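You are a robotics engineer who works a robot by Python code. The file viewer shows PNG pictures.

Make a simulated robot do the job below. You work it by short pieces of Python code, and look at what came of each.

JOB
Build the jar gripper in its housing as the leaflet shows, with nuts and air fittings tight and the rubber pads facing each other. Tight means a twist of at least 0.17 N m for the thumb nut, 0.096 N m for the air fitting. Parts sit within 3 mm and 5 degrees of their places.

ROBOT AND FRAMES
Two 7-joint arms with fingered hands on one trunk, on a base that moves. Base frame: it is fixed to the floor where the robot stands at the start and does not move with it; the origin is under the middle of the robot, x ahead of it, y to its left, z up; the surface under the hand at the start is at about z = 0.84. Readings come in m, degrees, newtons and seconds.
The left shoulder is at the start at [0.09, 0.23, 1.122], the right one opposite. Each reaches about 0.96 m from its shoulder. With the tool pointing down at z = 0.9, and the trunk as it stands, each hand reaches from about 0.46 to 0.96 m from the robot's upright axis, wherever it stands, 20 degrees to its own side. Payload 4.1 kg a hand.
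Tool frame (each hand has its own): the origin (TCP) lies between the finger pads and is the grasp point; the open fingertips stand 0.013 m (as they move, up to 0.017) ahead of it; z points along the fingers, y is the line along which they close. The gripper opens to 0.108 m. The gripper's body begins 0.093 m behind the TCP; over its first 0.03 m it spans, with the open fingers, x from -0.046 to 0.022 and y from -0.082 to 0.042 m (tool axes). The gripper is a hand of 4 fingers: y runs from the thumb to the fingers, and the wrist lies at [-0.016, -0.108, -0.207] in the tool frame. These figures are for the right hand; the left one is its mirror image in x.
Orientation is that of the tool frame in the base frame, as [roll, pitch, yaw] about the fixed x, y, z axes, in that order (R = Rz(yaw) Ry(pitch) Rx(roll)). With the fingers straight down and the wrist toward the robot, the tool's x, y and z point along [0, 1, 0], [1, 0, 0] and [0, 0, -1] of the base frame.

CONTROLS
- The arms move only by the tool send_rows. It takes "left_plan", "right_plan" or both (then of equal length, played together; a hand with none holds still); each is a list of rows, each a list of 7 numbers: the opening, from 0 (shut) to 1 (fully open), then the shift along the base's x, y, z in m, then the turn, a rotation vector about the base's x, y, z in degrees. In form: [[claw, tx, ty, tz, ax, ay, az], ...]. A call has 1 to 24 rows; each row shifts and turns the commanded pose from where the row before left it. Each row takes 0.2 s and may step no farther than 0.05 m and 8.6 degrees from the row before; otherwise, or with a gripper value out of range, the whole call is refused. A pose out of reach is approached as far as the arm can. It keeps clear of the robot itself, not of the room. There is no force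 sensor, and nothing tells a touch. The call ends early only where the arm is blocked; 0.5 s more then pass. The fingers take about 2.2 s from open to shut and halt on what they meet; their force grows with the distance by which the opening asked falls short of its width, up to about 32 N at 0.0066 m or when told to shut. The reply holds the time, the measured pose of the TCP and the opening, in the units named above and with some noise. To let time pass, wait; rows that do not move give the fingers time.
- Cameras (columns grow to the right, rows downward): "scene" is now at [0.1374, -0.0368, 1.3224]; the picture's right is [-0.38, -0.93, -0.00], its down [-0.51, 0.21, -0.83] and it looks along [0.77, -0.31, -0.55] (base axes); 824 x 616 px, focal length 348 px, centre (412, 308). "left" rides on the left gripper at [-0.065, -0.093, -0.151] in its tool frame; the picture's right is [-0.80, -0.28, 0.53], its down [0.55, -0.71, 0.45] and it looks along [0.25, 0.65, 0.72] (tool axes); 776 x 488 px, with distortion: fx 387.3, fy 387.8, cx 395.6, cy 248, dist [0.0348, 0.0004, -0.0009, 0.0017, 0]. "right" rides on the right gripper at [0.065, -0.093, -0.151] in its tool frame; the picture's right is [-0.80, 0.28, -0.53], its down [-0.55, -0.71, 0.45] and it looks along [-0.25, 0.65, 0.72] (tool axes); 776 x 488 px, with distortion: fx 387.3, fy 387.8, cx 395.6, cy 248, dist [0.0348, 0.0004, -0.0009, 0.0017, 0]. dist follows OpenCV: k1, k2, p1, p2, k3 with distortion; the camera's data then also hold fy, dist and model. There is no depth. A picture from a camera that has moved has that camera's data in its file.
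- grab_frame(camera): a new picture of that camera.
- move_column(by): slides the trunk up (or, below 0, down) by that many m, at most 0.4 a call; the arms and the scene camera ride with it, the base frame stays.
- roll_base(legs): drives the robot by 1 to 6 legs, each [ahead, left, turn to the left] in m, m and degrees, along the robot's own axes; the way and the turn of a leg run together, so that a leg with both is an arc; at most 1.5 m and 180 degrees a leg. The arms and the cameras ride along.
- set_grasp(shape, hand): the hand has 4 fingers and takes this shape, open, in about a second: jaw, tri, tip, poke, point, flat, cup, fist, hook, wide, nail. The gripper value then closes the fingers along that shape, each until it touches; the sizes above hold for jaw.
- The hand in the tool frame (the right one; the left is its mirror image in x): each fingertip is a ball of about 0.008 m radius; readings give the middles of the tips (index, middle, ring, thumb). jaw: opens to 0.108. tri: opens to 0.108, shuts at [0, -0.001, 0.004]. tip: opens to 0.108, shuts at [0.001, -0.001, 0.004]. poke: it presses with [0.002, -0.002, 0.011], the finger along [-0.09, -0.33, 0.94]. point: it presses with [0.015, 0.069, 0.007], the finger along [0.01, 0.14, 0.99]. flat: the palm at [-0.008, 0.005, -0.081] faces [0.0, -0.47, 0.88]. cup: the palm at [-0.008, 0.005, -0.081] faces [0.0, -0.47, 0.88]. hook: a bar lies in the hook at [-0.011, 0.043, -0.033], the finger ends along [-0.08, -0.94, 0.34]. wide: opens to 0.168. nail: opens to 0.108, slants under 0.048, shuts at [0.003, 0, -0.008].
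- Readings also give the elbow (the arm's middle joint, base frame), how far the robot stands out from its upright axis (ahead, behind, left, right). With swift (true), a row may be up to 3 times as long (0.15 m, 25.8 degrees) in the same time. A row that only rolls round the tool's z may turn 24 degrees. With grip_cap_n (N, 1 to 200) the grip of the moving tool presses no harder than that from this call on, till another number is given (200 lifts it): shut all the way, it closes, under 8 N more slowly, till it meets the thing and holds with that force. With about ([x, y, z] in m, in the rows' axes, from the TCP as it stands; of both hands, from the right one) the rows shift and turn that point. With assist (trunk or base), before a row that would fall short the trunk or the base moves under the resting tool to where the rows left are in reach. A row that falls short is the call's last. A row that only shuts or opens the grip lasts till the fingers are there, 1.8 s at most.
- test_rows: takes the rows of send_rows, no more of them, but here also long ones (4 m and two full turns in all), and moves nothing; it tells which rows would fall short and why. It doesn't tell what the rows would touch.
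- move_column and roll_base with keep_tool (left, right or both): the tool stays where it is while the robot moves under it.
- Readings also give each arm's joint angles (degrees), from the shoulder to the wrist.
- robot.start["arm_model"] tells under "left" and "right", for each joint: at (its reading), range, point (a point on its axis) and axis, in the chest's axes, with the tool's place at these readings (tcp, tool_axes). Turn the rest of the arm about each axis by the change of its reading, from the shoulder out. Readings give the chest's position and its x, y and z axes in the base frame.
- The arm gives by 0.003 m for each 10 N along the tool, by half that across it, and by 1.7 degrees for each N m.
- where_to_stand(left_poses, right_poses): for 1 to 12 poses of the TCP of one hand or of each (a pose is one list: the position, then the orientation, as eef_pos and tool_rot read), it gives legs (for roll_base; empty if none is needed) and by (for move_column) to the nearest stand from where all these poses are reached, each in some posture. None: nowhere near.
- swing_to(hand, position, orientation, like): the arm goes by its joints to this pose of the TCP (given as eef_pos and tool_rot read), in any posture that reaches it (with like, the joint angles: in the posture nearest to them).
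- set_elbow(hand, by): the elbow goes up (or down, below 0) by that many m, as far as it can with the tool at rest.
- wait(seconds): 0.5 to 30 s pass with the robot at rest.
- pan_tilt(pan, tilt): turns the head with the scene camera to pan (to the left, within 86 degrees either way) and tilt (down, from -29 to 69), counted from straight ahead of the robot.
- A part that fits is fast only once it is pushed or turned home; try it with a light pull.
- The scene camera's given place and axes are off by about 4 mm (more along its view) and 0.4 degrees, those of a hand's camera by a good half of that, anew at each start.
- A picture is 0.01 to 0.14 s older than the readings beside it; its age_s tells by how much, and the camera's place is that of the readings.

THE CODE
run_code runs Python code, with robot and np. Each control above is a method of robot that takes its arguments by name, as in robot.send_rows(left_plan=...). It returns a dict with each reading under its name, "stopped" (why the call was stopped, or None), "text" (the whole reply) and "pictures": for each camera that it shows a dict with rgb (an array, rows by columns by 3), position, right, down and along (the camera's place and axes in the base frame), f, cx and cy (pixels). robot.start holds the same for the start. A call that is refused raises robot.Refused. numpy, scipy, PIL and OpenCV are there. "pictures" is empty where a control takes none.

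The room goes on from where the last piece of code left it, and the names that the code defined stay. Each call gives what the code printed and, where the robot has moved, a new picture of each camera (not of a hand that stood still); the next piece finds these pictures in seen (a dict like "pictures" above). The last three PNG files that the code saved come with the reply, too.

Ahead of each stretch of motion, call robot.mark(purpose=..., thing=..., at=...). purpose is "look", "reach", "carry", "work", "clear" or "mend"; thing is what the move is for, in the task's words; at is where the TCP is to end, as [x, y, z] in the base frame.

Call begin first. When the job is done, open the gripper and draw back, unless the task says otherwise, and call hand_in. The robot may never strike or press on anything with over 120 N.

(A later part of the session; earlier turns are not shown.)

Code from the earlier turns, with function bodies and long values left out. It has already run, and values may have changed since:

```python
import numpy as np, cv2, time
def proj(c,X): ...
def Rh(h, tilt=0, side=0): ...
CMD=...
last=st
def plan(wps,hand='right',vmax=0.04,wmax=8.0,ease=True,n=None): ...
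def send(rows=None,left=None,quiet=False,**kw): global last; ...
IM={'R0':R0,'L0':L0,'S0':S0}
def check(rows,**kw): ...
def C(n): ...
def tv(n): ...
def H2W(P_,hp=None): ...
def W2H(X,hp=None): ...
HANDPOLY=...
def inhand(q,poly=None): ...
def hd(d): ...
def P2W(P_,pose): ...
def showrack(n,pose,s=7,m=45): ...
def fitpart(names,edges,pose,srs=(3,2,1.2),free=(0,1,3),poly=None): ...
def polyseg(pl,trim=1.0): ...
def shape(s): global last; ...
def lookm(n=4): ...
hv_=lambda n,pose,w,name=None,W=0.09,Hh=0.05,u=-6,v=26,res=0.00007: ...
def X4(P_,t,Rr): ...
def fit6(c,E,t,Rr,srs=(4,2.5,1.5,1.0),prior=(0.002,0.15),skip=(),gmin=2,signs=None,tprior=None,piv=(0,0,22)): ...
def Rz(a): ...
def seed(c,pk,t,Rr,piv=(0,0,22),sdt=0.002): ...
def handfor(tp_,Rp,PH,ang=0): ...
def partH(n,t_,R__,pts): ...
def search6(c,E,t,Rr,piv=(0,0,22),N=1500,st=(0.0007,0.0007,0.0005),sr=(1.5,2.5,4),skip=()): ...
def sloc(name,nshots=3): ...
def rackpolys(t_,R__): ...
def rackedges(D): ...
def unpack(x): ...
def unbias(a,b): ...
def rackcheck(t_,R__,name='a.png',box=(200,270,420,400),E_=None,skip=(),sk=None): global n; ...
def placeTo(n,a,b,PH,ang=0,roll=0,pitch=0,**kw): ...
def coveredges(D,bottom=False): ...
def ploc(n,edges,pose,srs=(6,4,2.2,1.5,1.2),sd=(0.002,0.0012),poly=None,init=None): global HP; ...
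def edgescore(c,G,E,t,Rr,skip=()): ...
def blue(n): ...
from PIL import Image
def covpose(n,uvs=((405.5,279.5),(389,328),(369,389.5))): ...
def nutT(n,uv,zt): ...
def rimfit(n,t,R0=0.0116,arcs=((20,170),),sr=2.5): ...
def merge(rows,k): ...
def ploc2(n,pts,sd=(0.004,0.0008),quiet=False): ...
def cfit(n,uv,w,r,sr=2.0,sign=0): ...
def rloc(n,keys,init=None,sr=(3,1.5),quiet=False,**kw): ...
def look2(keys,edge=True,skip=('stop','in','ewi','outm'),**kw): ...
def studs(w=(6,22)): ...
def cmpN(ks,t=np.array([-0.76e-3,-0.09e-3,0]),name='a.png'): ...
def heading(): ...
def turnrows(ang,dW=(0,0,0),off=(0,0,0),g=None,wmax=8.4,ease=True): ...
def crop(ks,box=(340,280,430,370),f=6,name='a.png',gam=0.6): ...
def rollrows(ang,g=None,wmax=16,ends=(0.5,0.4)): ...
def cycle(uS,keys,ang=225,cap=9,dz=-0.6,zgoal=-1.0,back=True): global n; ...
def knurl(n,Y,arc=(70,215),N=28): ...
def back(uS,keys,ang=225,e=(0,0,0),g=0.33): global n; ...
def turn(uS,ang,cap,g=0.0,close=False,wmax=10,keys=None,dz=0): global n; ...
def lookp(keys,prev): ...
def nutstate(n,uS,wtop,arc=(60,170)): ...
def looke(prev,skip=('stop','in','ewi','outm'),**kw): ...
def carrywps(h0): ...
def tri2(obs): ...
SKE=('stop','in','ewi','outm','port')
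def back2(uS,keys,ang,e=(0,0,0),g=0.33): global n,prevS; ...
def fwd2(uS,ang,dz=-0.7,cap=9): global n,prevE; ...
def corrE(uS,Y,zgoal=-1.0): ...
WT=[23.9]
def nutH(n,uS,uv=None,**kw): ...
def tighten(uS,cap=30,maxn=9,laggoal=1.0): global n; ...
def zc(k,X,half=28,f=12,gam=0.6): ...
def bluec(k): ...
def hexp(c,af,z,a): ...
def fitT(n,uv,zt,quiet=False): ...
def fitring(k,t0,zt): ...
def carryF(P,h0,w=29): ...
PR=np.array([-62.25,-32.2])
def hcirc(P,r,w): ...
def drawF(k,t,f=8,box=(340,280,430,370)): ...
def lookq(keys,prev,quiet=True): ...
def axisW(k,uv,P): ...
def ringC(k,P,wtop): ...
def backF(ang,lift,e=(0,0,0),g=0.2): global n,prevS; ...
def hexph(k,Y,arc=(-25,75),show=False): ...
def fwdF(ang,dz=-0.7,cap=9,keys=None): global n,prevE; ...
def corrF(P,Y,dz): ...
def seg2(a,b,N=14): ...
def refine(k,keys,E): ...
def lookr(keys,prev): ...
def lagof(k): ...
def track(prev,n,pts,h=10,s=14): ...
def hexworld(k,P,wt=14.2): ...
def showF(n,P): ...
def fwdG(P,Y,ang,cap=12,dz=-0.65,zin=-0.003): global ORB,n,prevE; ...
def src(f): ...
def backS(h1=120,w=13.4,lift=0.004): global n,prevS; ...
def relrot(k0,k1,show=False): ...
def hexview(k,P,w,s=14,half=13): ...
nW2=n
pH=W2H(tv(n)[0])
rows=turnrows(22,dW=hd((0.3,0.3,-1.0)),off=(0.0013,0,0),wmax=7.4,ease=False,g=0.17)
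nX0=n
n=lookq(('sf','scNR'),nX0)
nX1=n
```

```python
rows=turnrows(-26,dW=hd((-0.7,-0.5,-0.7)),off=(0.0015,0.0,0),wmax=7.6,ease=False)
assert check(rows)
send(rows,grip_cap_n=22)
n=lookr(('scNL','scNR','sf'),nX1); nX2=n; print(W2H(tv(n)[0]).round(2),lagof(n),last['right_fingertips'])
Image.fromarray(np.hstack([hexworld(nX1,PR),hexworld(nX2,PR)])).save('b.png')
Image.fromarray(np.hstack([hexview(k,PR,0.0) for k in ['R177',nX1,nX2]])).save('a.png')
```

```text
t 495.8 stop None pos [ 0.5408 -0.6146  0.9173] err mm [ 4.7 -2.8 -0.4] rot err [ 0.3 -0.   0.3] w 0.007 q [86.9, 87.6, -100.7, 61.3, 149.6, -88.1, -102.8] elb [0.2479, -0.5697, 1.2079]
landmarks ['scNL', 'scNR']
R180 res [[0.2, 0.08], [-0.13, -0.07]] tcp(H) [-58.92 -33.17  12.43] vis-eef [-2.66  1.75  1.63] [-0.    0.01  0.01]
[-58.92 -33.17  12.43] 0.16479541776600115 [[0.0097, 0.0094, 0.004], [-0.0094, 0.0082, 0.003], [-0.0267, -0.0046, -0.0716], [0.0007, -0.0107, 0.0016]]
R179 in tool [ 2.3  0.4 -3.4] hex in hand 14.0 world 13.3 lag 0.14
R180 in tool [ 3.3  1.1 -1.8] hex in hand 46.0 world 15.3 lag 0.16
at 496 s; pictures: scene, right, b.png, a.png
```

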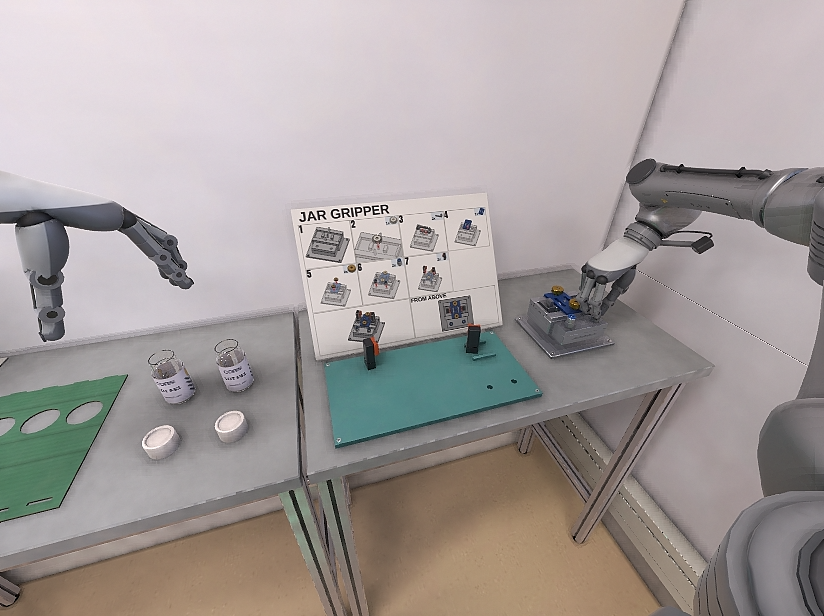

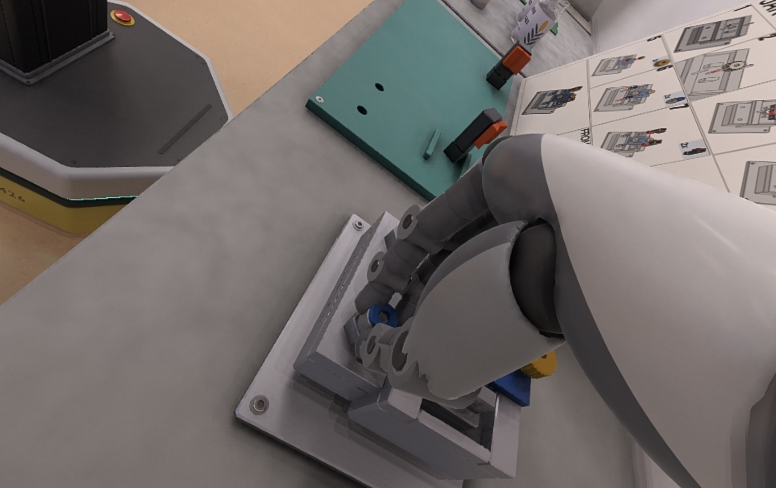

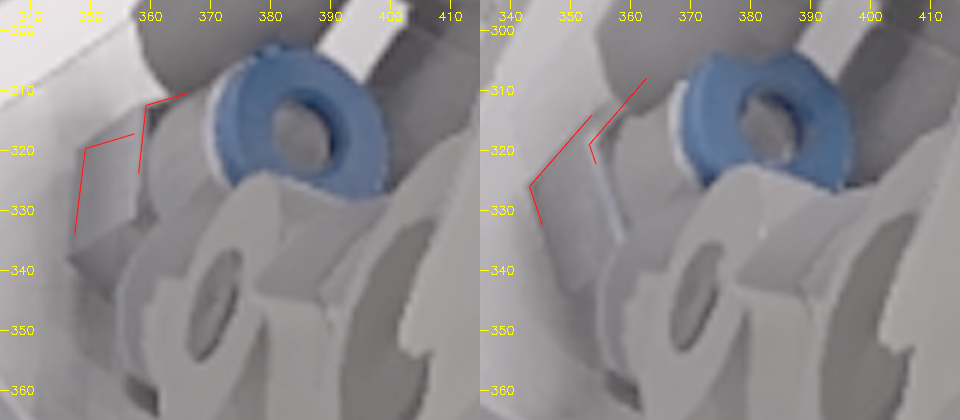

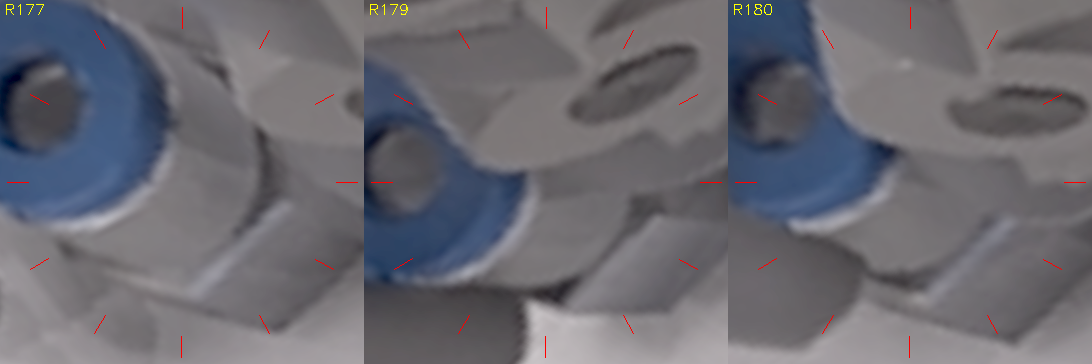

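```python
send([[0.2,0,0,0,0,0,0]],grip_cap_n=22)
n=lookq(('scNL','scNR'),nX2); relrot(nX2,n); Yr=ringC(n,PR,14.2); nX3=n
print(W2H(tv(n)[0]),lagof(n),last['right_fingertips'])
Image.fromarray(np.hstack([hexview(k,PR,0.0) for k in ['R170','R177',n]])).save('a.png')
```

```text
t 497.2 stop None pos [ 0.5381 -0.6139  0.9158] err mm [ 2.  -2.1 -1.9] rot err [0.2 0.2 0.1] w 0.0223 q [86.9, 87.9, -100.8, 62.1, 149.5, -87.6, -102.5] elb [0.247, -0.572, 1.2085]
drop scNR 2.355551494890507
drop scNR 2.3593234063208883
R180 R181 n 204 shift tool mm [2.46 0.66 0.87] turn base deg [-0.166 -0.006 -0.195] med res 0.053
R181 fitting top [-61.78 -32.49  15.83] area 709 in tool [ 0.9   0.04 -4.16]
[-60.8896 -32.509   11.67  ] 0.03947686090900504 [[0.0092, 0.0189, 0.004], [-0.0087, 0.0188, 0.0041], [-0.0271, -0.0069, -0.0612], [-0.0009, -0.0198, 0.0023]]
at 497 s; pictures: scene, right, a.png
```

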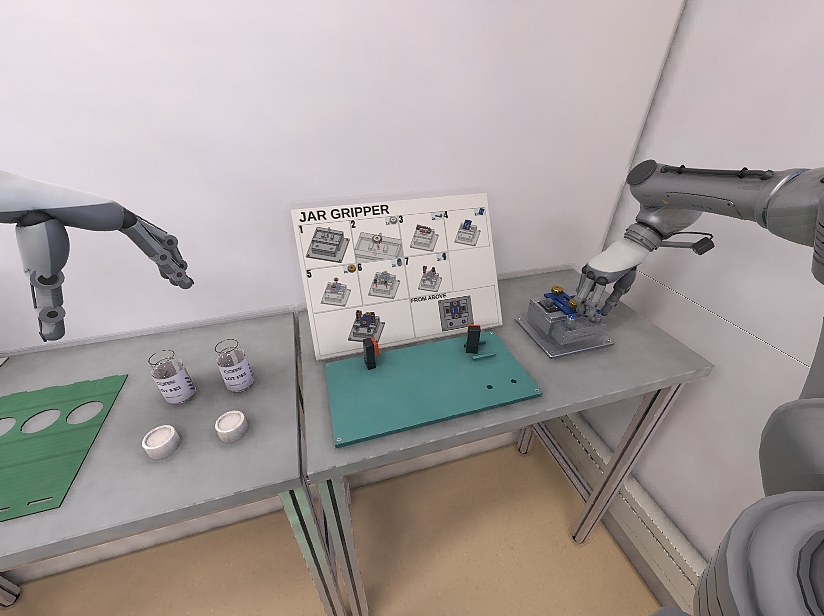

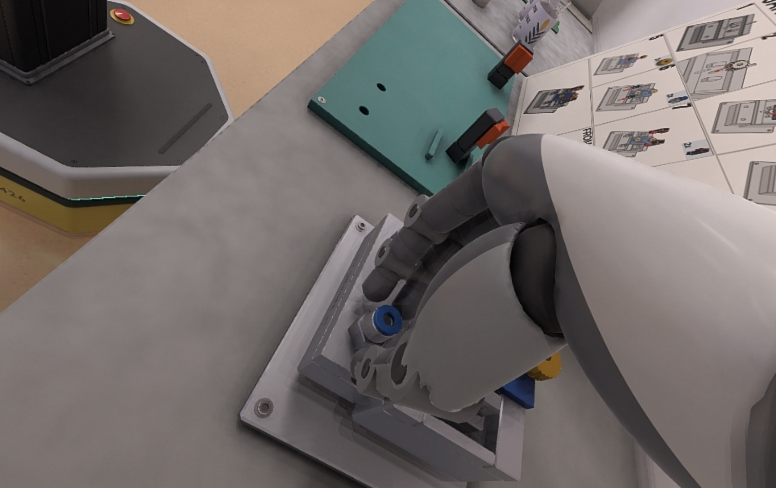

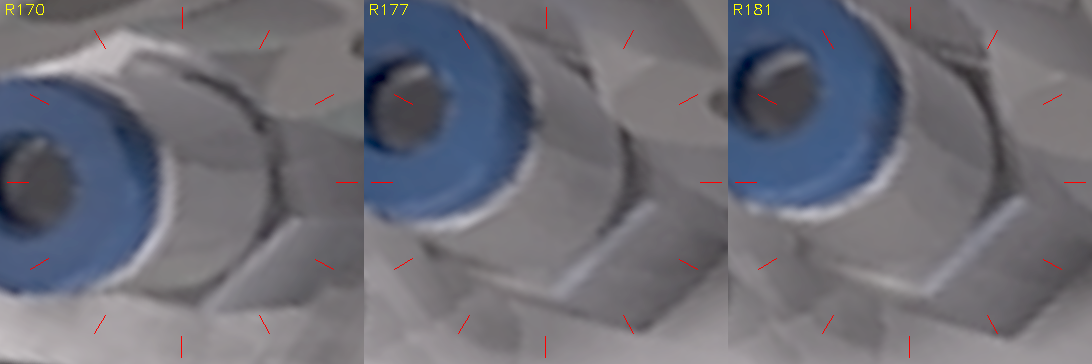

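```python
def knurl(k,P=(-30,0),w=22.0,N=None):
    c=C(k); X0=np.array([P[0],P[1],w]); 
    try:
        q0=proj(c,H2W(X0)[None])[0]; uv,Xh,_=cfit(k,q0,w,2.0,sr=1.5); X0=np.array([Xh[0],Xh[1],w]) if np.linalg.norm(Xh[:2]-X0[:2])<1 else X0
    except Exception as e: pass
    a=np.radians(np.arange(0,360,0.5)); rs=np.arange(10.9,12.1,0.2)
    Xs=H2W(X0)+np.array([r*(np.cos(a)[:,None]*hd((1,0,0))+np.sin(a)[:,None]*hd((0,1,0))) for r in rs]).reshape(-1,3)
    q=proj(c,Xs).astype(np.float32); im=IM[k]['rgb'].astype(np.float32); y=np.log(im[...,0]+8)-0.0*np.log(im[...,2]+8)
    v=cv2.remap(y,q[None,:,0],q[None,:,1],1).reshape(len(rs),-1).mean(0); ok=(~inhand(q,HANDPOLY)&(q[:,1]<486)&(q[:,0]>1)).reshape(len(rs),-1).all(0)
    from scipy.ndimage import gaussian_filter1d as gf
    v=(v-gf(v,20,mode='wrap'))*ok
    F=[np.sum(v*np.exp(-1j*m*a)) for m in range(12,40)]; m=12+int(np.argmax(np.abs(F))) if N is None else N
    z=np.sum(v*np.exp(-1j*m*a)); return m,round(float((-np.degrees(np.angle(z))/m)%(360/m)),1),round(float(abs(z)/max(ok.sum(),1)),3),round(ok.mean(),2)
ks=['R130','R131','R136','R139','R141','R143','R145','R147','R149','R152','R155','R158','R166']
for k in ks: print(k,knurl(k))
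ims=[hexview(k,(-30,0),22.0,s=11,half=15) for k in ['R131','R139','R141','R145','R147','R149','R152','R155','R158','R166']]
Image.fromarray(np.vstack([np.hstack(ims[:5]),np.hstack(ims[5:])])).save('a.png')
```

```text
R130 (25, 5.2, 0.026, np.float64(1.0))
R131 (25, 7.3, 0.021, np.float64(1.0))
R136 (28, 1.5, 0.014, np.float64(0.81))
R139 (29, 1.8, 0.015, np.float64(0.68))
R141 (28, 5.7, 0.014, np.float64(0.65))
R143 (27, 7.1, 0.013, np.float64(0.66))
R145 (27, 3.2, 0.023, np.float64(0.64))
R147 (27, 12.5, 0.019, np.float64(0.65))
R149 (27, 11.6, 0.023, np.float64(0.65))
R152 (27, 11.2, 0.026, np.float64(0.56))
R155 (27, 5.0, 0.022, np.float64(0.61))
R158 (27, 8.5, 0.017, np.float64(0.64))
R166 (27, 10.1, 0.024, np.float64(0.55))
at 497 s; pictures: a.png
```

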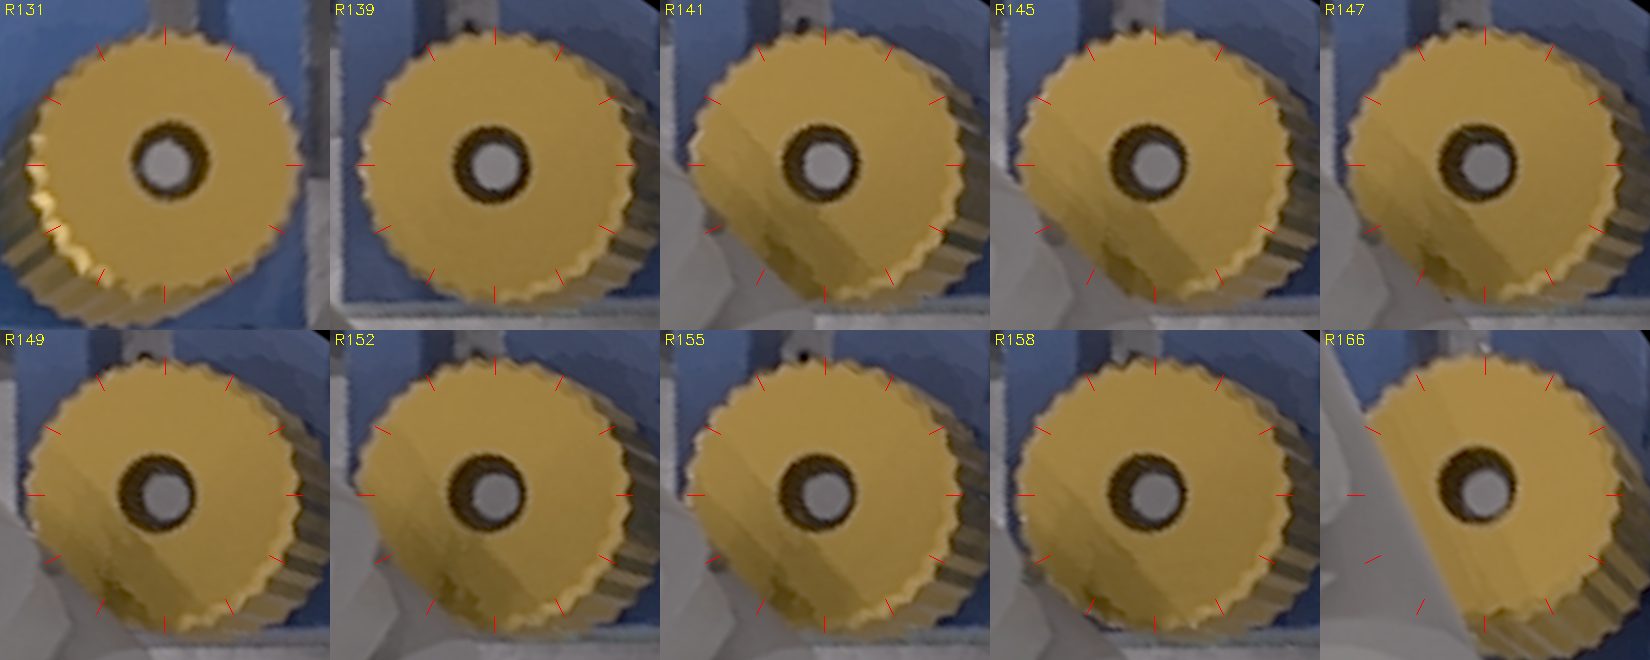

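```python
from scipy.ndimage import gaussian_filter1d as gf
def knurl2(k,P=(-30,0),w=22.0,arc=(-45,80)):
    c=C(k); X0=np.array([P[0],P[1],w]); a=np.radians(np.arange(arc[0],arc[1],0.5)); rs=np.arange(10.0,14.0,0.1)
    Xs=H2W(X0)+np.array([r*(np.cos(a)[:,None]*hd((1,0,0))+np.sin(a)[:,None]*hd((0,1,0))) for r in rs]).reshape(-1,3)
    q=proj(c,Xs).astype(np.float32); im=IM[k]['rgb'].astype(np.float32); y=(im[...,0]-im[...,2])
    v=cv2.remap(y,q[None,:,0],q[None,:,1],cv2.INTER_CUBIC).reshape(len(rs),-1); lo=v[-4:].mean(0); hi=v[:4].mean(0)
    lo=gf(lo,8); hi=gf(hi,8); r=10+0.1*np.clip((v-lo)/(hi-lo),0,1).sum(0)
    A=np.c_[np.ones_like(a),np.cos(a),np.sin(a)]; co=np.linalg.lstsq(A,r,rcond=None)[0]; e=r-A@co
    # angle about the rim's own centre
    co2=np.linalg.lstsq(A[:,1:],r-11.85,rcond=None)[0]; a2=np.arctan2(r*np.sin(a)-co2[1],r*np.cos(a)-co2[0])
    F={m:np.sum(e*np.exp(-1j*m*a2)) for m in range(22,32)}; m=max(F,key=lambda m:abs(F[m])); z=F[26]
    return m,round(float((-np.degrees(np.angle(z))/26)%(360/26)),1),round(float(abs(z)*2/len(a)),3),co2.round(2)
for k in ['R136','R137','R138','R139','R141','R143','R145','R147','R149','R152','R155','R158']: print(k,knurl2(k,arc=(-20,65)))
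print([k for k in IM if k[0]=='R' and k[1:].isdigit() and 100<int(k[1:])<108])
for k in ['R130','R131','R132']: print(k,knurl2(k,arc=(-100,30)))
```

```text
R136 (28, 13.4, 0.087, array([0.25, 0.12]))
R137 (27, 13.0, 0.102, array([0.18, 0.1 ]))
R138 (27, 13.4, 0.103, array([0.21, 0.03]))
R139 (27, 13.5, 0.109, array([0.14, 0.09]))
R141 (27, 2.9, 0.124, array([0.29, 0.12]))
R143 (27, 3.1, 0.102, array([0.36, 0.33]))
R145 (27, 12.2, 0.123, array([0.32, 0.37]))
R147 (27, 8.2, 0.098, array([0.37, 0.37]))
R149 (27, 7.3, 0.094, array([0.31, 0.44]))
R152 (27, 6.7, 0.108, array([0.39, 0.48]))
R155 (27, 13.4, 0.122, array([0.36, 0.49]))
R158 (27, 3.7, 0.112, array([0.36, 0.46]))
['R101', 'R102', 'R103', 'R104', 'R105', 'R106', 'R107']
R130 (28, 3.5, 0.028, array([ 0.25, -0.12]))
R131 (28, 3.0, 0.049, array([ 0.24, -0.06]))
R132 (27, 2.7, 0.065, array([ 0.26, -0.11]))
at 497 s; pictures: none, as the robot has not moved
```

```python
def unroll(k,P=(-30,0),w=22.0,arc=(-150,110),cen=(0.3,0.3)):
    c=C(k); X0=np.array([P[0]+cen[0],P[1]+cen[1],w]); a=np.radians(np.arange(arc[0],arc[1],1/6)); rs=np.arange(14.0,9.5,-0.06)
    Xs=H2W(X0)+np.array([r*(np.cos(a)[:,None]*hd((1,0,0))+np.sin(a)[:,None]*hd((0,1,0))) for r in rs]).reshape(-1,3)
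    q=proj(c,Xs).astype(np.float32).reshape(len(rs),-1,2); o=cv2.remap(IM[k]['rgb'],q[...,0],q[...,1],cv2.INTER_CUBIC)
    o=np.ascontiguousarray((255*(o/255.)**0.6).astype(np.uint8)); cv2.putText(o,k,(4,70),0,0.5,(0,0,0),1)
    for d in range(arc[0],arc[1],30): cv2.line(o,(int((d-arc[0])*6),55),(int((d-arc[0])*6),75),(255,0,0),1)
    return o
Image.fromarray(np.vstack([unroll(k) for k in ['R136','R139','R141','R143','R145','R147','R149','R152','R155','R158','R166']])).save('a.png')
```

```text
at 497 s; pictures: a.png
```

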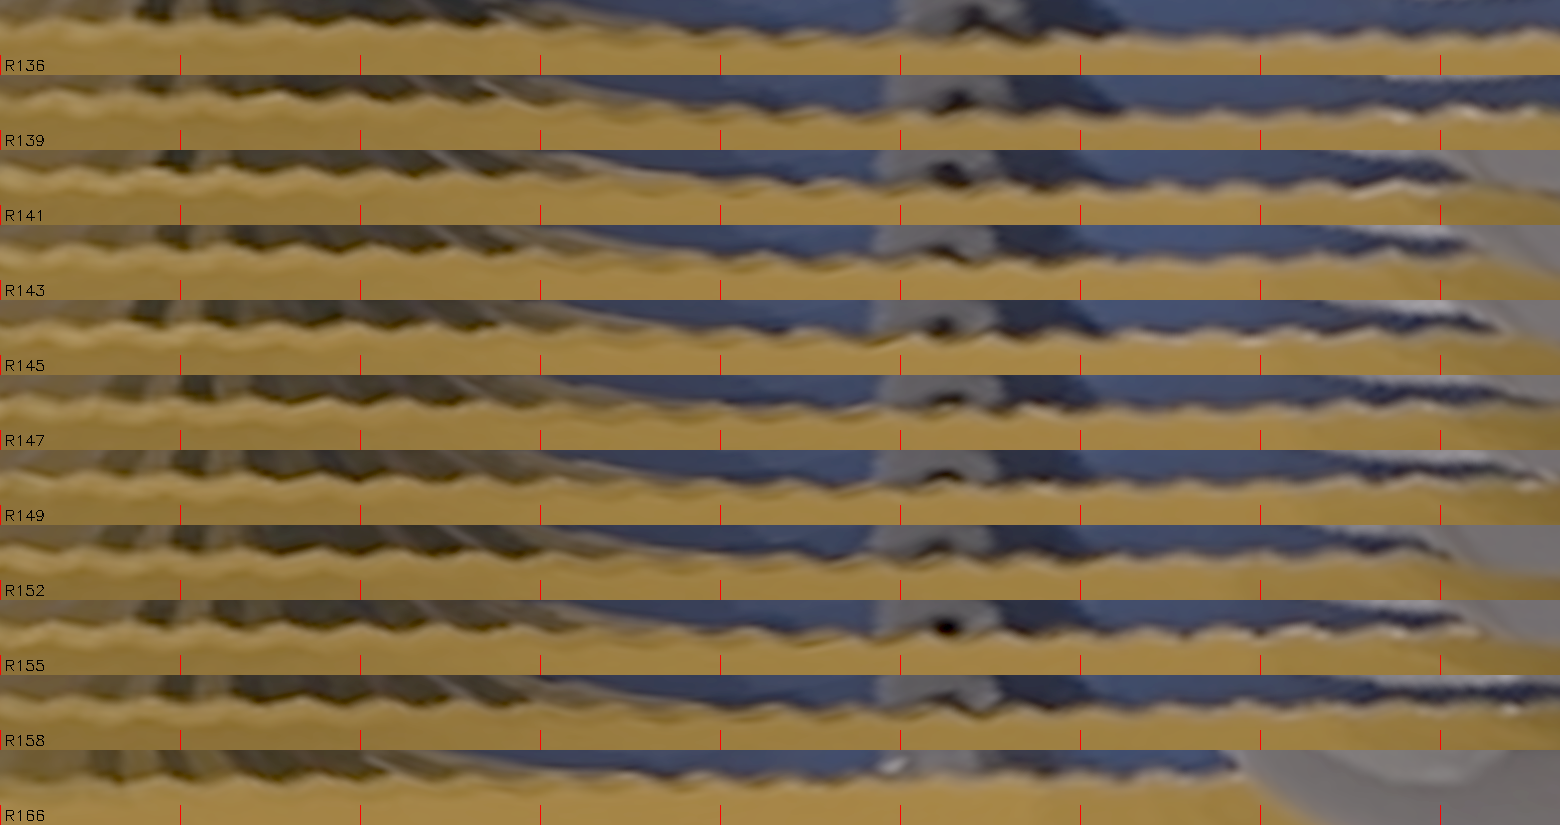

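```python
import types
fs=[(f.__code__.co_filename,k) for k,f in globals().items() if isinstance(f,types.FunctionType) and f.__code__.co_filename.startswith('code')]
print(sorted(fs,key=lambda x:int(x[0][4:])))
for i in range(84,108):
    k='R%d'%i
    if k in IM:
        s=IM[k]['state']; p,Rv=tv(k); print(k,s['time'],W2H(p).round(1),'h',round(np.degrees(np.arctan2(IM[k]['cmd']['R'][1,1],IM[k]['cmd']['R'][0,1])),1),'g',round(IM[k]['cmd']['g'],2),'lag',round(lagof(k),2),s['right_shape'],np.round(np.array(s['right_fingertips'])[[0,1,3],:2]*1e3,1).tolist())
```

```text
[('code2', 'Rm'), ('code2', 'camR'), ('code2', 'Kd'), ('code2', 'proj'), ('code2', 'ray'), ('code2', 'onz'), ('code2', 'tri'), ('code2', 'grab'), ('code2', 'zoom'), ('code4', 'px'), ('code4', 'sA'), ('code4', 'sB'), ('code4', 'lC'), ('code4', 'rA'), ('code4', 'rB'), ('code6', 'ortho'), ('code6', 'fk'), ('code7', 'Rh'), ('code7', 'trial'), ('code8', 'plan'), ('code8', 'apply'), ('code8', 'report'), ('code8', 'send'), ('code9', 'snap'), ('code10', 'go'), ('code10', 'check'), ('code11', 'toolpose'), ('code11', 'ballpts'), ('code12', 'add'), ('code12', 'leafmatch'), ('code12', 'o2w'), ('code13', 'hp'), ('code13', 'match'), ('code13', 'camof'), ('code13', 'corr'), ('code13', 'C'), ('code13', 'BA'), ('code15', 'extra'), ('code15', 'tp'), ('code16', 'topv'), ('code16', 'T2'), ('code16', 'r0'), ('code16', 'l1'), ('code16', 'l0'), ('code16', 'sb'), ('code18', 'meas'), ('code18', 'sync'), ('code18', 'grip'), ('code20', 'pick_ref'), ('code20', 'gray'), ('code20', 'lmatch'), ('code20', 'locate'), ('code20', 'tv'), ('code22', 'sa'), ('code22', 'ra'), ('code24', 'camtool'), ('code24', 'CT'), ('code24', 'draw'), ('code24', 'circ'), ('code24', 'gearpolys'), ('code24', 'place'), ('code25', 'BA2'), ('code25', 'edgepts'), ('code25',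 'fitgear'), ('code26', 'H2W'), ('code26', 'W2H'), ('code26', 'hv'), ('code28', 'seg'), ('code28', 'inhand'), ('code28', 'hloc'), ('code29', 'hole'), ('code30', 'look'), ('code30', 'hd'), ('code30', 'step'), ('code32', 'boxp'), ('code33', 'P2W'), ('code33', 'rackE'), ('code33', 'showrack'), ('code33', 'fitpart'), ('code33', 'polyseg'), ('code36', 'shape'), ('code36', 'lookm'), ('code38', 'hv_'), ('code39', 'f'), ('code39', 'X4'), ('code39', 'fit6'), ('code39', 'Rz'), ('code39', 'seed'), ('code40', 'handfor'), ('code41', 'partH'), ('code45', 'search6'), ('code46', 'sloc'), ('code46', 'rackpolys'), ('code49', 'rackedges'), ('code49', 'unpack'), ('code51', 'unbias'), ('code51', 'rackcheck'), ('code52', 'placeTo'), ('code67', 'coveredges'), ('code68', 'ploc'), ('code71', 'edgescore'), ('code71', 'blue'), ('code85', 'covpose'), ('code92', 'nutT'), ('code93', 'rimfit'), ('code93', 'merge'), ('code95', 'ploc2'), ('code95', 'cfit'), ('code96', 'rloc'), ('code97', 'look2'), ('code97', 'studs'), ('code100', 'cmpN'), ('code103', 'heading'), ('code103', 'turnrows'), ('code104', 'crop'), ('code104', '_nutH'), ('code105', 'rollrows'), ('code107', 'cycle'), ('code110', 'back'), ('code110', 'turn'), ('code112', 'lookp'), ('code112', 'nutstate'), ('code113', 'looke'), ('code116', 'carrywps'), ('code120', 'tri2'), ('code123', 'back2'), ('code123', 'fwd2'), ('code123', 'corrE'), ('code124', 'nutH'), ('code126', 'tighten'), ('code128', 'zc'), ('code129', 'bluec'), ('code129', 'hexp'), ('code131', 'fitT'), ('code133', 'fitring'), ('code133', 'carryF'), ('code135', 'hcirc'), ('code136', 'drawF'), ('code139', 'lookq'), ('code141', 'axisW'), ('code142', 'ringC'), ('code142', 'backF'), ('code143', 'hexph'), ('code143', 'fwdF'), ('code143', 'corrF'), ('code146', 'seg2'), ('code146', 'refine'), ('code147',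 'lookr'), ('code147', 'lagof'), ('code150', 'track'), ('code151', 'hexworld'), ('code159', 'showF'), ('code167', 'fwdG'), ('code169', 'src'), ('code178', 'backS'), ('code186', 'relrot'), ('code192', 'hexview'), ('code203', 'knurl'), ('code204', 'knurl2'), ('code205', 'unroll')]
R84 227.5 [-32.4  -0.1  43.1] h 115.0 g 0.1 lag 0.19 tri [[9.7, 15.0], [-10.2, 16.1], [-0.6, -17.5]]
R85 228.4 [-31.6  -0.6  38.7] h 115.0 g 0.1 lag 0.26 tri [[9.3, 14.9], [-10.2, 16.1], [-0.6, -17.5]]
R86 229.5 [-32.3  -0.8  32.2] h 115.0 g 0.1 lag 0.19 tri [[9.3, 14.9], [-10.2, 16.1], [-0.6, -17.5]]
R87 230.6 [-30.8   0.2  27.3] h 115.0 g 0.1 lag 0.19 tri [[9.3, 14.9], [-10.2, 16.1], [-0.6, -17.5]]
R88 235.7 [-30.4  -0.5  26.3] h -175.0 g 0.1 lag -0.01 tri [[9.3, 14.9], [-9.1, 16.4], [-0.6, -17.5]]
R89 240.5 [-29.7   1.3  25.2] h 115.0 g 0.33 lag 0.08 tri [[9.2, 25.5], [-9.4, 25.1], [-2.3, -26.5]]
R90 245.8 [-30.4   0.1  25.1] h -172.0 g 0.1 lag 0.27 tri [[10.3, 15.6], [-10.1, 15.2], [-0.2, -17.0]]
R91 250.6 [-30.9   0.5  24.1] h 115.0 g 0.33 lag 0.03 tri [[10.2, 26.1], [-10.5, 26.1], [-1.4, -26.3]]
R92 256.1 [-30.9  -0.5  23.5] h -172.0 g 0.1 lag 0.08 tri [[9.6, 13.7], [-9.9, 15.6], [-0.8, -17.4]]
R93 261.2 [-29.6   1.6  23.5] h 115.0 g 0.33 lag 0.46 tri [[10.3, 24.9], [-9.7, 24.5], [-1.9, -26.0]]
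R94 266.5 [-30.4   0.1  22.9] h -172.0 g 0.1 lag 0.49 tri [[10.0, 16.3], [-8.7, 15.6], [0.2, -16.7]]
R95 271.4 [-31.3  -0.4  20.2] h 115.0 g 0.33 lag 0.58 tri [[9.7, 24.9], [-9.2, 25.9], [-2.4, -26.8]]
R96 276.8 [-30.7  -0.9  22.2] h -172.0 g 0.1 lag 0.24 tri [[9.4, 15.7], [-8.6, 15.4], [0.0, -18.5]]
R97 281.7 [-30.   -0.9  21.1] h 115.0 g 0.33 lag 0.64 tri [[9.5, 26.5], [-8.9, 25.3], [-2.3, -27.3]]
R98 285.0 [-28.8  -0.3  20.7] h -15.0 g 0.1 lag 0.26 tri [[8.8, 14.8], [-10.4, 15.4], [-0.3, -17.6]]
R99 286.1 [-29.6  -0.3  21. ] h -32.0 g 0.0 lag 0.62 tri [[10.4, 14.2], [-10.2, 14.4], [0.3, -15.0]]
R100 286.8 [-29.9  -0.7  21.4] h -40.0 g 0.0 lag 0.76 tri [[10.5, 13.8], [-8.2, 14.8], [0.3, -15.0]]
R101 287.5 [-29.9  -0.   21.5] h -48.0 g 0.0 lag 0.8 tri [[10.5, 13.8], [-8.2, 14.8], [0.3, -15.0]]
R102 288.2 [-29.7   0.9  22. ] h -56.0 g 0.0 lag 0.87 tri [[10.5, 13.8], [-10.0, 15.8], [0.3, -15.0]]
R103 288.9 [-27.2   2.2  21.7] h -64.0 g 0.0 lag 0.78 tri [[9.3, 11.8], [-9.7, 16.6], [-0.2, -14.8]]
R104 289.6 [-28.1   0.6  21.5] h -72.0 g 0.0 lag 0.53 tri [[10.1, 13.4], [-4.0, 17.4], [0.3, -15.8]]
R105 290.3 [-29.1   0.4  21.7] h -80.0 g 0.0 lag 0.68 tri [[10.0, 13.4], [-7.5, 15.3], [0.7, -14.5]]
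R106 291.9 [-31.2  -2.3  21.6] h -80.0 g 0.36 lag 0.26 tri [[8.6, 26.6], [-9.1, 26.6], [-2.9, -28.0]]
R107 295.9 [-128.5  189.4   -7.8] h 10.0 g 0.3 lag 0.32 tri [[9.4, 23.7], [-10.2, 24.2], [-2.3, -24.8]]
at 497 s; pictures: none, as the robot has not moved
```

```python
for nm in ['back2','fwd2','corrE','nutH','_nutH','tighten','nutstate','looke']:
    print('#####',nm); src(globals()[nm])
ks=['R106','R111','R113','R115','R117','R119','R121','R123','R125','R128','R130','R131','R136','R139','R141','R149','R158','R166']
ims=[hexview(k,(-30,0),22.0,s=10,half=15) for k in ks]
Image.fromarray(np.vstack([np.hstack(ims[:6]),np.hstack(ims[6:12]),np.hstack(ims[12:])])).save('a.png')
```

```text
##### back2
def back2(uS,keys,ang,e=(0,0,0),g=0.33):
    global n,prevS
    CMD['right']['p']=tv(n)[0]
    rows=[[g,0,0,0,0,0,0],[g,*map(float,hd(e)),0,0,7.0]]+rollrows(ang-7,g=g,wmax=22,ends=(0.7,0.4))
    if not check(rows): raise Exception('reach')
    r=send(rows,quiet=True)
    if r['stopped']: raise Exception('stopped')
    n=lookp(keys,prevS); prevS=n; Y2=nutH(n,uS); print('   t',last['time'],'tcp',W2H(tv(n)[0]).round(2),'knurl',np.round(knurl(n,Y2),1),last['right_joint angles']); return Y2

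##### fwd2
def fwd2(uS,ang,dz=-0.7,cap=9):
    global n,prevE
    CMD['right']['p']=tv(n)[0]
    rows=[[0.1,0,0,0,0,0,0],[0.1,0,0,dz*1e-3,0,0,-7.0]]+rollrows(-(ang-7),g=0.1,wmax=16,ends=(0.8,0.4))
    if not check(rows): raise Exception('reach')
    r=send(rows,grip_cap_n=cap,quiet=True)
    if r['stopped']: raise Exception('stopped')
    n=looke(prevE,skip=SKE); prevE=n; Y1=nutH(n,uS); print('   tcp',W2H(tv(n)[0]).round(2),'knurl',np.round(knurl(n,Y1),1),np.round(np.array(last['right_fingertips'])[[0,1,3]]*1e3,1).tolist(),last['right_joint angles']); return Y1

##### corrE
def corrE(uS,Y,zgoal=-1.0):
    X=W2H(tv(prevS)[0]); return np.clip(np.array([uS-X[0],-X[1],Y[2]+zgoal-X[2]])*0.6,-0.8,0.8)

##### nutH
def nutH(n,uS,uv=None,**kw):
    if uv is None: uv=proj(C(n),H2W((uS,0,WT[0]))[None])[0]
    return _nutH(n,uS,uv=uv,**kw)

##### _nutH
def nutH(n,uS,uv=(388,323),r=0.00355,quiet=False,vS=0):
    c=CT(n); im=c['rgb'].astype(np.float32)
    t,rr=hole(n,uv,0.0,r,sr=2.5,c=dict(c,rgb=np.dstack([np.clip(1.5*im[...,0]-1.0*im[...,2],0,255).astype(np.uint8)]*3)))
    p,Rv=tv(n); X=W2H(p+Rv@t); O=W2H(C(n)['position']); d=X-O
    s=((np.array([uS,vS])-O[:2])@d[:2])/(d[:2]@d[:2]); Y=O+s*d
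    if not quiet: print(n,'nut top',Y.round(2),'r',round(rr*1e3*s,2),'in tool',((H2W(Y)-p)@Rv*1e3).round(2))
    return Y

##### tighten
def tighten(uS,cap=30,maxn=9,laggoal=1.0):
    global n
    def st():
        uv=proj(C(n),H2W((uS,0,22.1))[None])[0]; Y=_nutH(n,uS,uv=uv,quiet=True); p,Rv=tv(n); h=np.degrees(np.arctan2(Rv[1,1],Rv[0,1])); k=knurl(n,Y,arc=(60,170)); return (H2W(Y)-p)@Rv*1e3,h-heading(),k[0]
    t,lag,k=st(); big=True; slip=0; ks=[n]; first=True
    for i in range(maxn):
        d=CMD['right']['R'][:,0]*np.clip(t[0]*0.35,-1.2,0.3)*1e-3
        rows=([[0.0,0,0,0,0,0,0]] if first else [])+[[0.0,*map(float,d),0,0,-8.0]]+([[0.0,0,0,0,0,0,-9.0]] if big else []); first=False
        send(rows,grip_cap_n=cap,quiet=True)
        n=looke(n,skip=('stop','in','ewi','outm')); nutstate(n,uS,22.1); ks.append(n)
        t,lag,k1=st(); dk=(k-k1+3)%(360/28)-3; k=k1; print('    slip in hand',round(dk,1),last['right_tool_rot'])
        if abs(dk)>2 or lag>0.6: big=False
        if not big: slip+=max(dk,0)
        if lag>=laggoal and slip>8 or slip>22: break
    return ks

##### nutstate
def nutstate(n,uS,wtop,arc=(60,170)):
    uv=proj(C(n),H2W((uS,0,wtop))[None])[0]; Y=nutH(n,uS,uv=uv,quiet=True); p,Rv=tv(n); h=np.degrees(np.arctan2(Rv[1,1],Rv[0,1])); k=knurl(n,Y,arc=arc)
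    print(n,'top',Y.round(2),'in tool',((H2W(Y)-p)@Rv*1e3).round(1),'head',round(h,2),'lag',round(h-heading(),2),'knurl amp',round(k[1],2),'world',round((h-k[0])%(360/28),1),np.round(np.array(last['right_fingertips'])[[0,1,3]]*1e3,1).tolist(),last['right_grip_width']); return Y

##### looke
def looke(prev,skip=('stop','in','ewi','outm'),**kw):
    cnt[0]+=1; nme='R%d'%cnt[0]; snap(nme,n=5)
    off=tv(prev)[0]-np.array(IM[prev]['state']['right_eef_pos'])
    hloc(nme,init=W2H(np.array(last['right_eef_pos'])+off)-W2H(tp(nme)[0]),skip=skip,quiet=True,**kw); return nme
at 497 s; pictures: a.png
```

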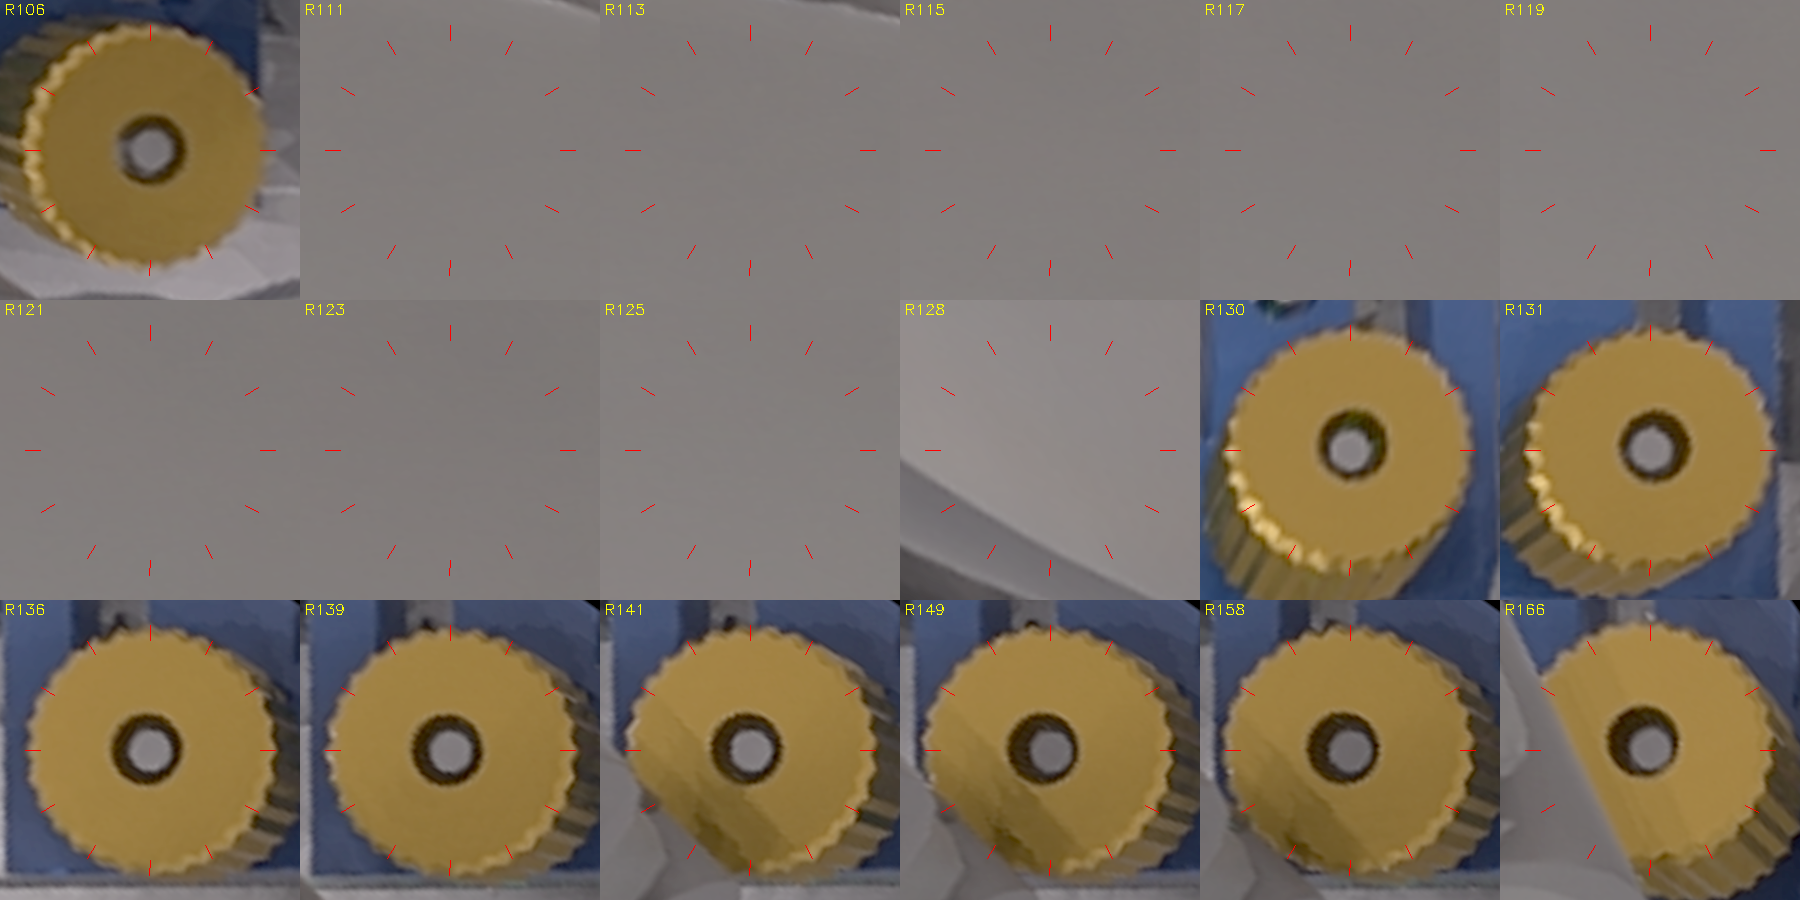

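```python
import linecache,re
knurl_new=knurl
cand=[]
for k,v in linecache.cache.items():
    if k.startswith('code') and len(v)==4:
        txt=''.join(v[2])
        if 'def knurl(' in txt: cand.append((k,txt))
for k,txt in cand:
    i=txt.index('def knurl('); print(k); print(txt[i:i+1100]); print('-----')
for i in range(60,84):
    k='R%d'%i
    if k in IM:
        s=IM[k]['state']; p,Rv=tv(k); print(k,s['time'],W2H(p).round(1),'h',round(np.degrees(np.arctan2(IM[k]['cmd']['R'][1,1],IM[k]['cmd']['R'][0,1])),1),'g',round(IM[k]['cmd']['g'],2),'lag',round(lagof(k),2),np.round(np.array(s['right_fingertips'])[[0,1,3],:2]*1e3,1).tolist())
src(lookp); print(WT,SKE)
```

```text
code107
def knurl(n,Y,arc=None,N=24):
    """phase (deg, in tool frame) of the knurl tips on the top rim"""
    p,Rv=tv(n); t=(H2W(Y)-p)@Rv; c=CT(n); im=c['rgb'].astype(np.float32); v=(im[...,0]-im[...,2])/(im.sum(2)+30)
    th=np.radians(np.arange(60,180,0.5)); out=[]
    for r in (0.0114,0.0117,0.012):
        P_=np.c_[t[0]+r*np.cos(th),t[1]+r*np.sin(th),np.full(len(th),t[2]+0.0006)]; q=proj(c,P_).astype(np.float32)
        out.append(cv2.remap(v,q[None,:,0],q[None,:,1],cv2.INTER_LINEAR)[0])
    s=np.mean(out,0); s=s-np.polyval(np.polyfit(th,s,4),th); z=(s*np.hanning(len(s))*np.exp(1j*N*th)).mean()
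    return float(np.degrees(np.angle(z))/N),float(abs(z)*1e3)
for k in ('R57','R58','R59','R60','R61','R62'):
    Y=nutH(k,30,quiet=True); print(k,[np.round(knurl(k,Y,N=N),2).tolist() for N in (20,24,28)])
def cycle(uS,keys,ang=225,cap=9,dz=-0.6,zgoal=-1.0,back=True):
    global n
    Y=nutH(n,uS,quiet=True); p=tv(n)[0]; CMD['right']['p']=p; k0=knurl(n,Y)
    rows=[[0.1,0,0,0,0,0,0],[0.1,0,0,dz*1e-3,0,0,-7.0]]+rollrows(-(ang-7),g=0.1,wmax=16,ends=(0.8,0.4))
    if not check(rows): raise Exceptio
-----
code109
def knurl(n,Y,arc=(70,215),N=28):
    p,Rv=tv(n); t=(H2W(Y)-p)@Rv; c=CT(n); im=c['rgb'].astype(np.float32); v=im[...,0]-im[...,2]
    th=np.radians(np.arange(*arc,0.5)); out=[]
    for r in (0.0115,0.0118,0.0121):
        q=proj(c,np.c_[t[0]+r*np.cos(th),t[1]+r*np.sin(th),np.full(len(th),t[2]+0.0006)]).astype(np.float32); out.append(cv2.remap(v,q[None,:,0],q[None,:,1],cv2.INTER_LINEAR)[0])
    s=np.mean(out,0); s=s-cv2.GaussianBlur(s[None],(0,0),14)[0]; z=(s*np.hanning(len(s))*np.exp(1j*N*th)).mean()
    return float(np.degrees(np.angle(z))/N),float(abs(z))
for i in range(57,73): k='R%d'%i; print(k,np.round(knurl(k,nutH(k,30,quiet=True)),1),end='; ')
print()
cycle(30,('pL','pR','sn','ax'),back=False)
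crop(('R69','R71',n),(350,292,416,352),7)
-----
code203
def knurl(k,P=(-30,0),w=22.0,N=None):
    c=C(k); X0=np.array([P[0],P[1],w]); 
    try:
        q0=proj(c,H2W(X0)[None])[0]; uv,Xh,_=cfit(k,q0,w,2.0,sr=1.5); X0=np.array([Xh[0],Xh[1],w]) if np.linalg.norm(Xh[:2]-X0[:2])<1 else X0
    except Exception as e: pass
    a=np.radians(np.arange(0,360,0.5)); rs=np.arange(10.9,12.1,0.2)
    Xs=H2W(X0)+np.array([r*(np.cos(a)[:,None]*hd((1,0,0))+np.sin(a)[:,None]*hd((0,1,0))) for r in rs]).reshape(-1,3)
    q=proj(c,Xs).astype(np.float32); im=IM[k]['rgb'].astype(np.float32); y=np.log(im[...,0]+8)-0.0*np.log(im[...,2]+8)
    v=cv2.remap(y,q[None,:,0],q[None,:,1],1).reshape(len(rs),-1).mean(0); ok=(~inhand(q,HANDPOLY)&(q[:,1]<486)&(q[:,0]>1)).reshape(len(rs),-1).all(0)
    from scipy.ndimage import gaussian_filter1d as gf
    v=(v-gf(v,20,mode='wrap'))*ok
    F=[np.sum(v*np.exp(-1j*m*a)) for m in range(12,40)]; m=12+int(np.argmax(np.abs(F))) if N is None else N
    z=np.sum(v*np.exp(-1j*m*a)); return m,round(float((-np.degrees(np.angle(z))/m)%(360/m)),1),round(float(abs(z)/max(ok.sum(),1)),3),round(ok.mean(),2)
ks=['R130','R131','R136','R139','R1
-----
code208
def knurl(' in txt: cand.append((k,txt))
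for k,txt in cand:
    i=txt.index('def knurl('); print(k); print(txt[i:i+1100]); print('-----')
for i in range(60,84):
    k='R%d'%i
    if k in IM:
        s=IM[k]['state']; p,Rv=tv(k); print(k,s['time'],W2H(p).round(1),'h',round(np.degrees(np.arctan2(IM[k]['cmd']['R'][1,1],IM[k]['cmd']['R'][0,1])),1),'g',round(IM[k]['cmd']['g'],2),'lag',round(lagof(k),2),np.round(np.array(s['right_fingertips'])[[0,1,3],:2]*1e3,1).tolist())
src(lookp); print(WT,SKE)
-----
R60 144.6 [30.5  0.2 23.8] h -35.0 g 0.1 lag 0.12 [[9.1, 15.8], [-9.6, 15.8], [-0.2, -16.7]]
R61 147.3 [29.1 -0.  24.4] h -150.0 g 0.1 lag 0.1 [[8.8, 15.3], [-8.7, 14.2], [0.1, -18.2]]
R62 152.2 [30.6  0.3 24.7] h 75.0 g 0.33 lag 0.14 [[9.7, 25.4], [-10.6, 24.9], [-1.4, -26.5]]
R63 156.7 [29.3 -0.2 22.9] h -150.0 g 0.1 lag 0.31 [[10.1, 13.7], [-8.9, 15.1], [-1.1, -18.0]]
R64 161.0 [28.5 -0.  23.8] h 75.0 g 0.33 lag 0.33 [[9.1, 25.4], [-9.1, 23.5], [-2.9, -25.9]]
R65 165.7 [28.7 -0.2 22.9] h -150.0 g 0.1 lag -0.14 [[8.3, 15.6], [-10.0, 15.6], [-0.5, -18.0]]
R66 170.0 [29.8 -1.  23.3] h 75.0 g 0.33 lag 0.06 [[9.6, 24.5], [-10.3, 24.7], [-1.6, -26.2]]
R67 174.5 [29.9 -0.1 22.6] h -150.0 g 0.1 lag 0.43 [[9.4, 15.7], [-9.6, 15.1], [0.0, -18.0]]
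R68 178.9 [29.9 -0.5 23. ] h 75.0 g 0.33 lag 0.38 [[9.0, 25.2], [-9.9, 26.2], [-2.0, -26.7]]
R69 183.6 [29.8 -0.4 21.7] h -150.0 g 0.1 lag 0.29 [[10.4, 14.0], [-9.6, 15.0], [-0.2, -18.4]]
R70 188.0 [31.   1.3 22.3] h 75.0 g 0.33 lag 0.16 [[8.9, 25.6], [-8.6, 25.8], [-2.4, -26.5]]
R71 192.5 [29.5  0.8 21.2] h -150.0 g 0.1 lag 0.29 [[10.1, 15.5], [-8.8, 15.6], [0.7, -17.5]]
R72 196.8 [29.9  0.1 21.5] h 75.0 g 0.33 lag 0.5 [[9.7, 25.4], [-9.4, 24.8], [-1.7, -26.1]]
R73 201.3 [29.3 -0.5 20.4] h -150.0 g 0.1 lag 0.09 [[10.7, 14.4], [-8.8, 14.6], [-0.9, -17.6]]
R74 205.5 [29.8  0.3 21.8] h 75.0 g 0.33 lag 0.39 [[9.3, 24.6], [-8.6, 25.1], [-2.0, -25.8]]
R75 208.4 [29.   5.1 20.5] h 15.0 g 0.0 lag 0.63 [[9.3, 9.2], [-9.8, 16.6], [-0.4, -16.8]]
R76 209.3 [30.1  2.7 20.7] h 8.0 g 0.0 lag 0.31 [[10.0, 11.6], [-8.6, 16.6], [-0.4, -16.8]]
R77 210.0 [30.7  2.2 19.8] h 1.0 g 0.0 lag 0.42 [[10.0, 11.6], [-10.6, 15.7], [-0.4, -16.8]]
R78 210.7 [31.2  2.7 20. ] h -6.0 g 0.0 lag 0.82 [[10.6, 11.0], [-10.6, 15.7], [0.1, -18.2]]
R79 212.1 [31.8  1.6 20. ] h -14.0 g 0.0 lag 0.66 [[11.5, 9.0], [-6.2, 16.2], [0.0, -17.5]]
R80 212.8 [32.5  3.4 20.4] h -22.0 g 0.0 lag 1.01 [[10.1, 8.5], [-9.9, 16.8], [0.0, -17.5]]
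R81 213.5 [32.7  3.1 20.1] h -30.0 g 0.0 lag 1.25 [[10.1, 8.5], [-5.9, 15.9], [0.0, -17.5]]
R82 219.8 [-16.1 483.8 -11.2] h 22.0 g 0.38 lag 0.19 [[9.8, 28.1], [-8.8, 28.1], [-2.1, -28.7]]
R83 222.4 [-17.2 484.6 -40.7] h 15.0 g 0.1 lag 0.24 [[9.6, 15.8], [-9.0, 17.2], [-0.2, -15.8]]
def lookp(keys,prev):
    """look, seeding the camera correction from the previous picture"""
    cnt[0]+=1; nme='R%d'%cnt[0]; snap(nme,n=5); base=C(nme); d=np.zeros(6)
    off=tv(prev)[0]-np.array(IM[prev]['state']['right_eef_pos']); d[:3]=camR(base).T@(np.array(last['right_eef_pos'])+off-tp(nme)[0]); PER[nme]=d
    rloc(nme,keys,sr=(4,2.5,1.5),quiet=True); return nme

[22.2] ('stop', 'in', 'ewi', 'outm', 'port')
at 497 s; pictures: none, as the robot has not moved
```

```python
txt=dict(cand)['code109']; i=txt.index('def knurl('); j=txt.index('for i in range(57,73)'); exec(txt[i:j])
p=tv(n)[0]-[0,0,0.0012]; CMD['right']['p']=p
tgt=H2W((-30.5,0.3,23.0))
robot.mark(purpose='mend',thing='thumb nut',at=[float(x) for x in tgt])
zt=H2W((0,0,40))[2]; at=lambda q,z:np.array([q[0],q[1],z])
rows=plan([(p+[0,0,0.016],Rh(88),0.22),(at(p+(tgt-p)*0.1,zt-0.001),Rh(93),0.3),(at(p+(tgt-p)*0.9,zt),Rh(108),0.35),(at(tgt,zt-0.006),Rh(112),0.35),(tgt,Rh(115),0.35)],vmax=0.012,wmax=8)
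print(len(rows)); assert check(rows)
send(rows,grip_cap_n=9)
n=lookr(('sn','fL','fR','scNR','sf','ax'),'R174'); print(W2H(tv(n)[0]).round(2),lagof(n),last['right_fingertips'])
WT[0]=23.6; Y=nutH(n,-30); prevS=n
crop(['R97',n],box=(330,270,440,380),f=6)
```

```text
9
t 499.4 stop None pos [ 0.5717 -0.5829  0.9296] err mm [ 2.2 -0.8  0.1] rot err [ 0.2  0.3 -0.3] w 0.037 q [88.1, 74.6, -99.3, 49.0, 144.1, -105.6, -123.0] elb [0.3223, -0.5282, 1.1955]
landmarks ['fR', 'scNR', 'sf']
R182 res [[-0.31, 0.4], [0.11, -0.38], [0.22, -0.06]] tcp(H) [-30.67   0.7   24.14] vis-eef [-2.39  1.25  1.04] [0.01 0.01 0.  ]
[-30.67   0.7   24.14] -0.20761070030995654 [[0.0092, 0.0268, 0.0049], [-0.0093, 0.0262, 0.0039], [-0.0272, -0.0074, -0.0599], [-0.0016, -0.0266, 0.0037]]
R182 nut top [-30.16   0.01  23.23] r 3.53 in tool [-0.1  -0.86  0.91]
at 499 s; pictures: scene, right, a.png
```

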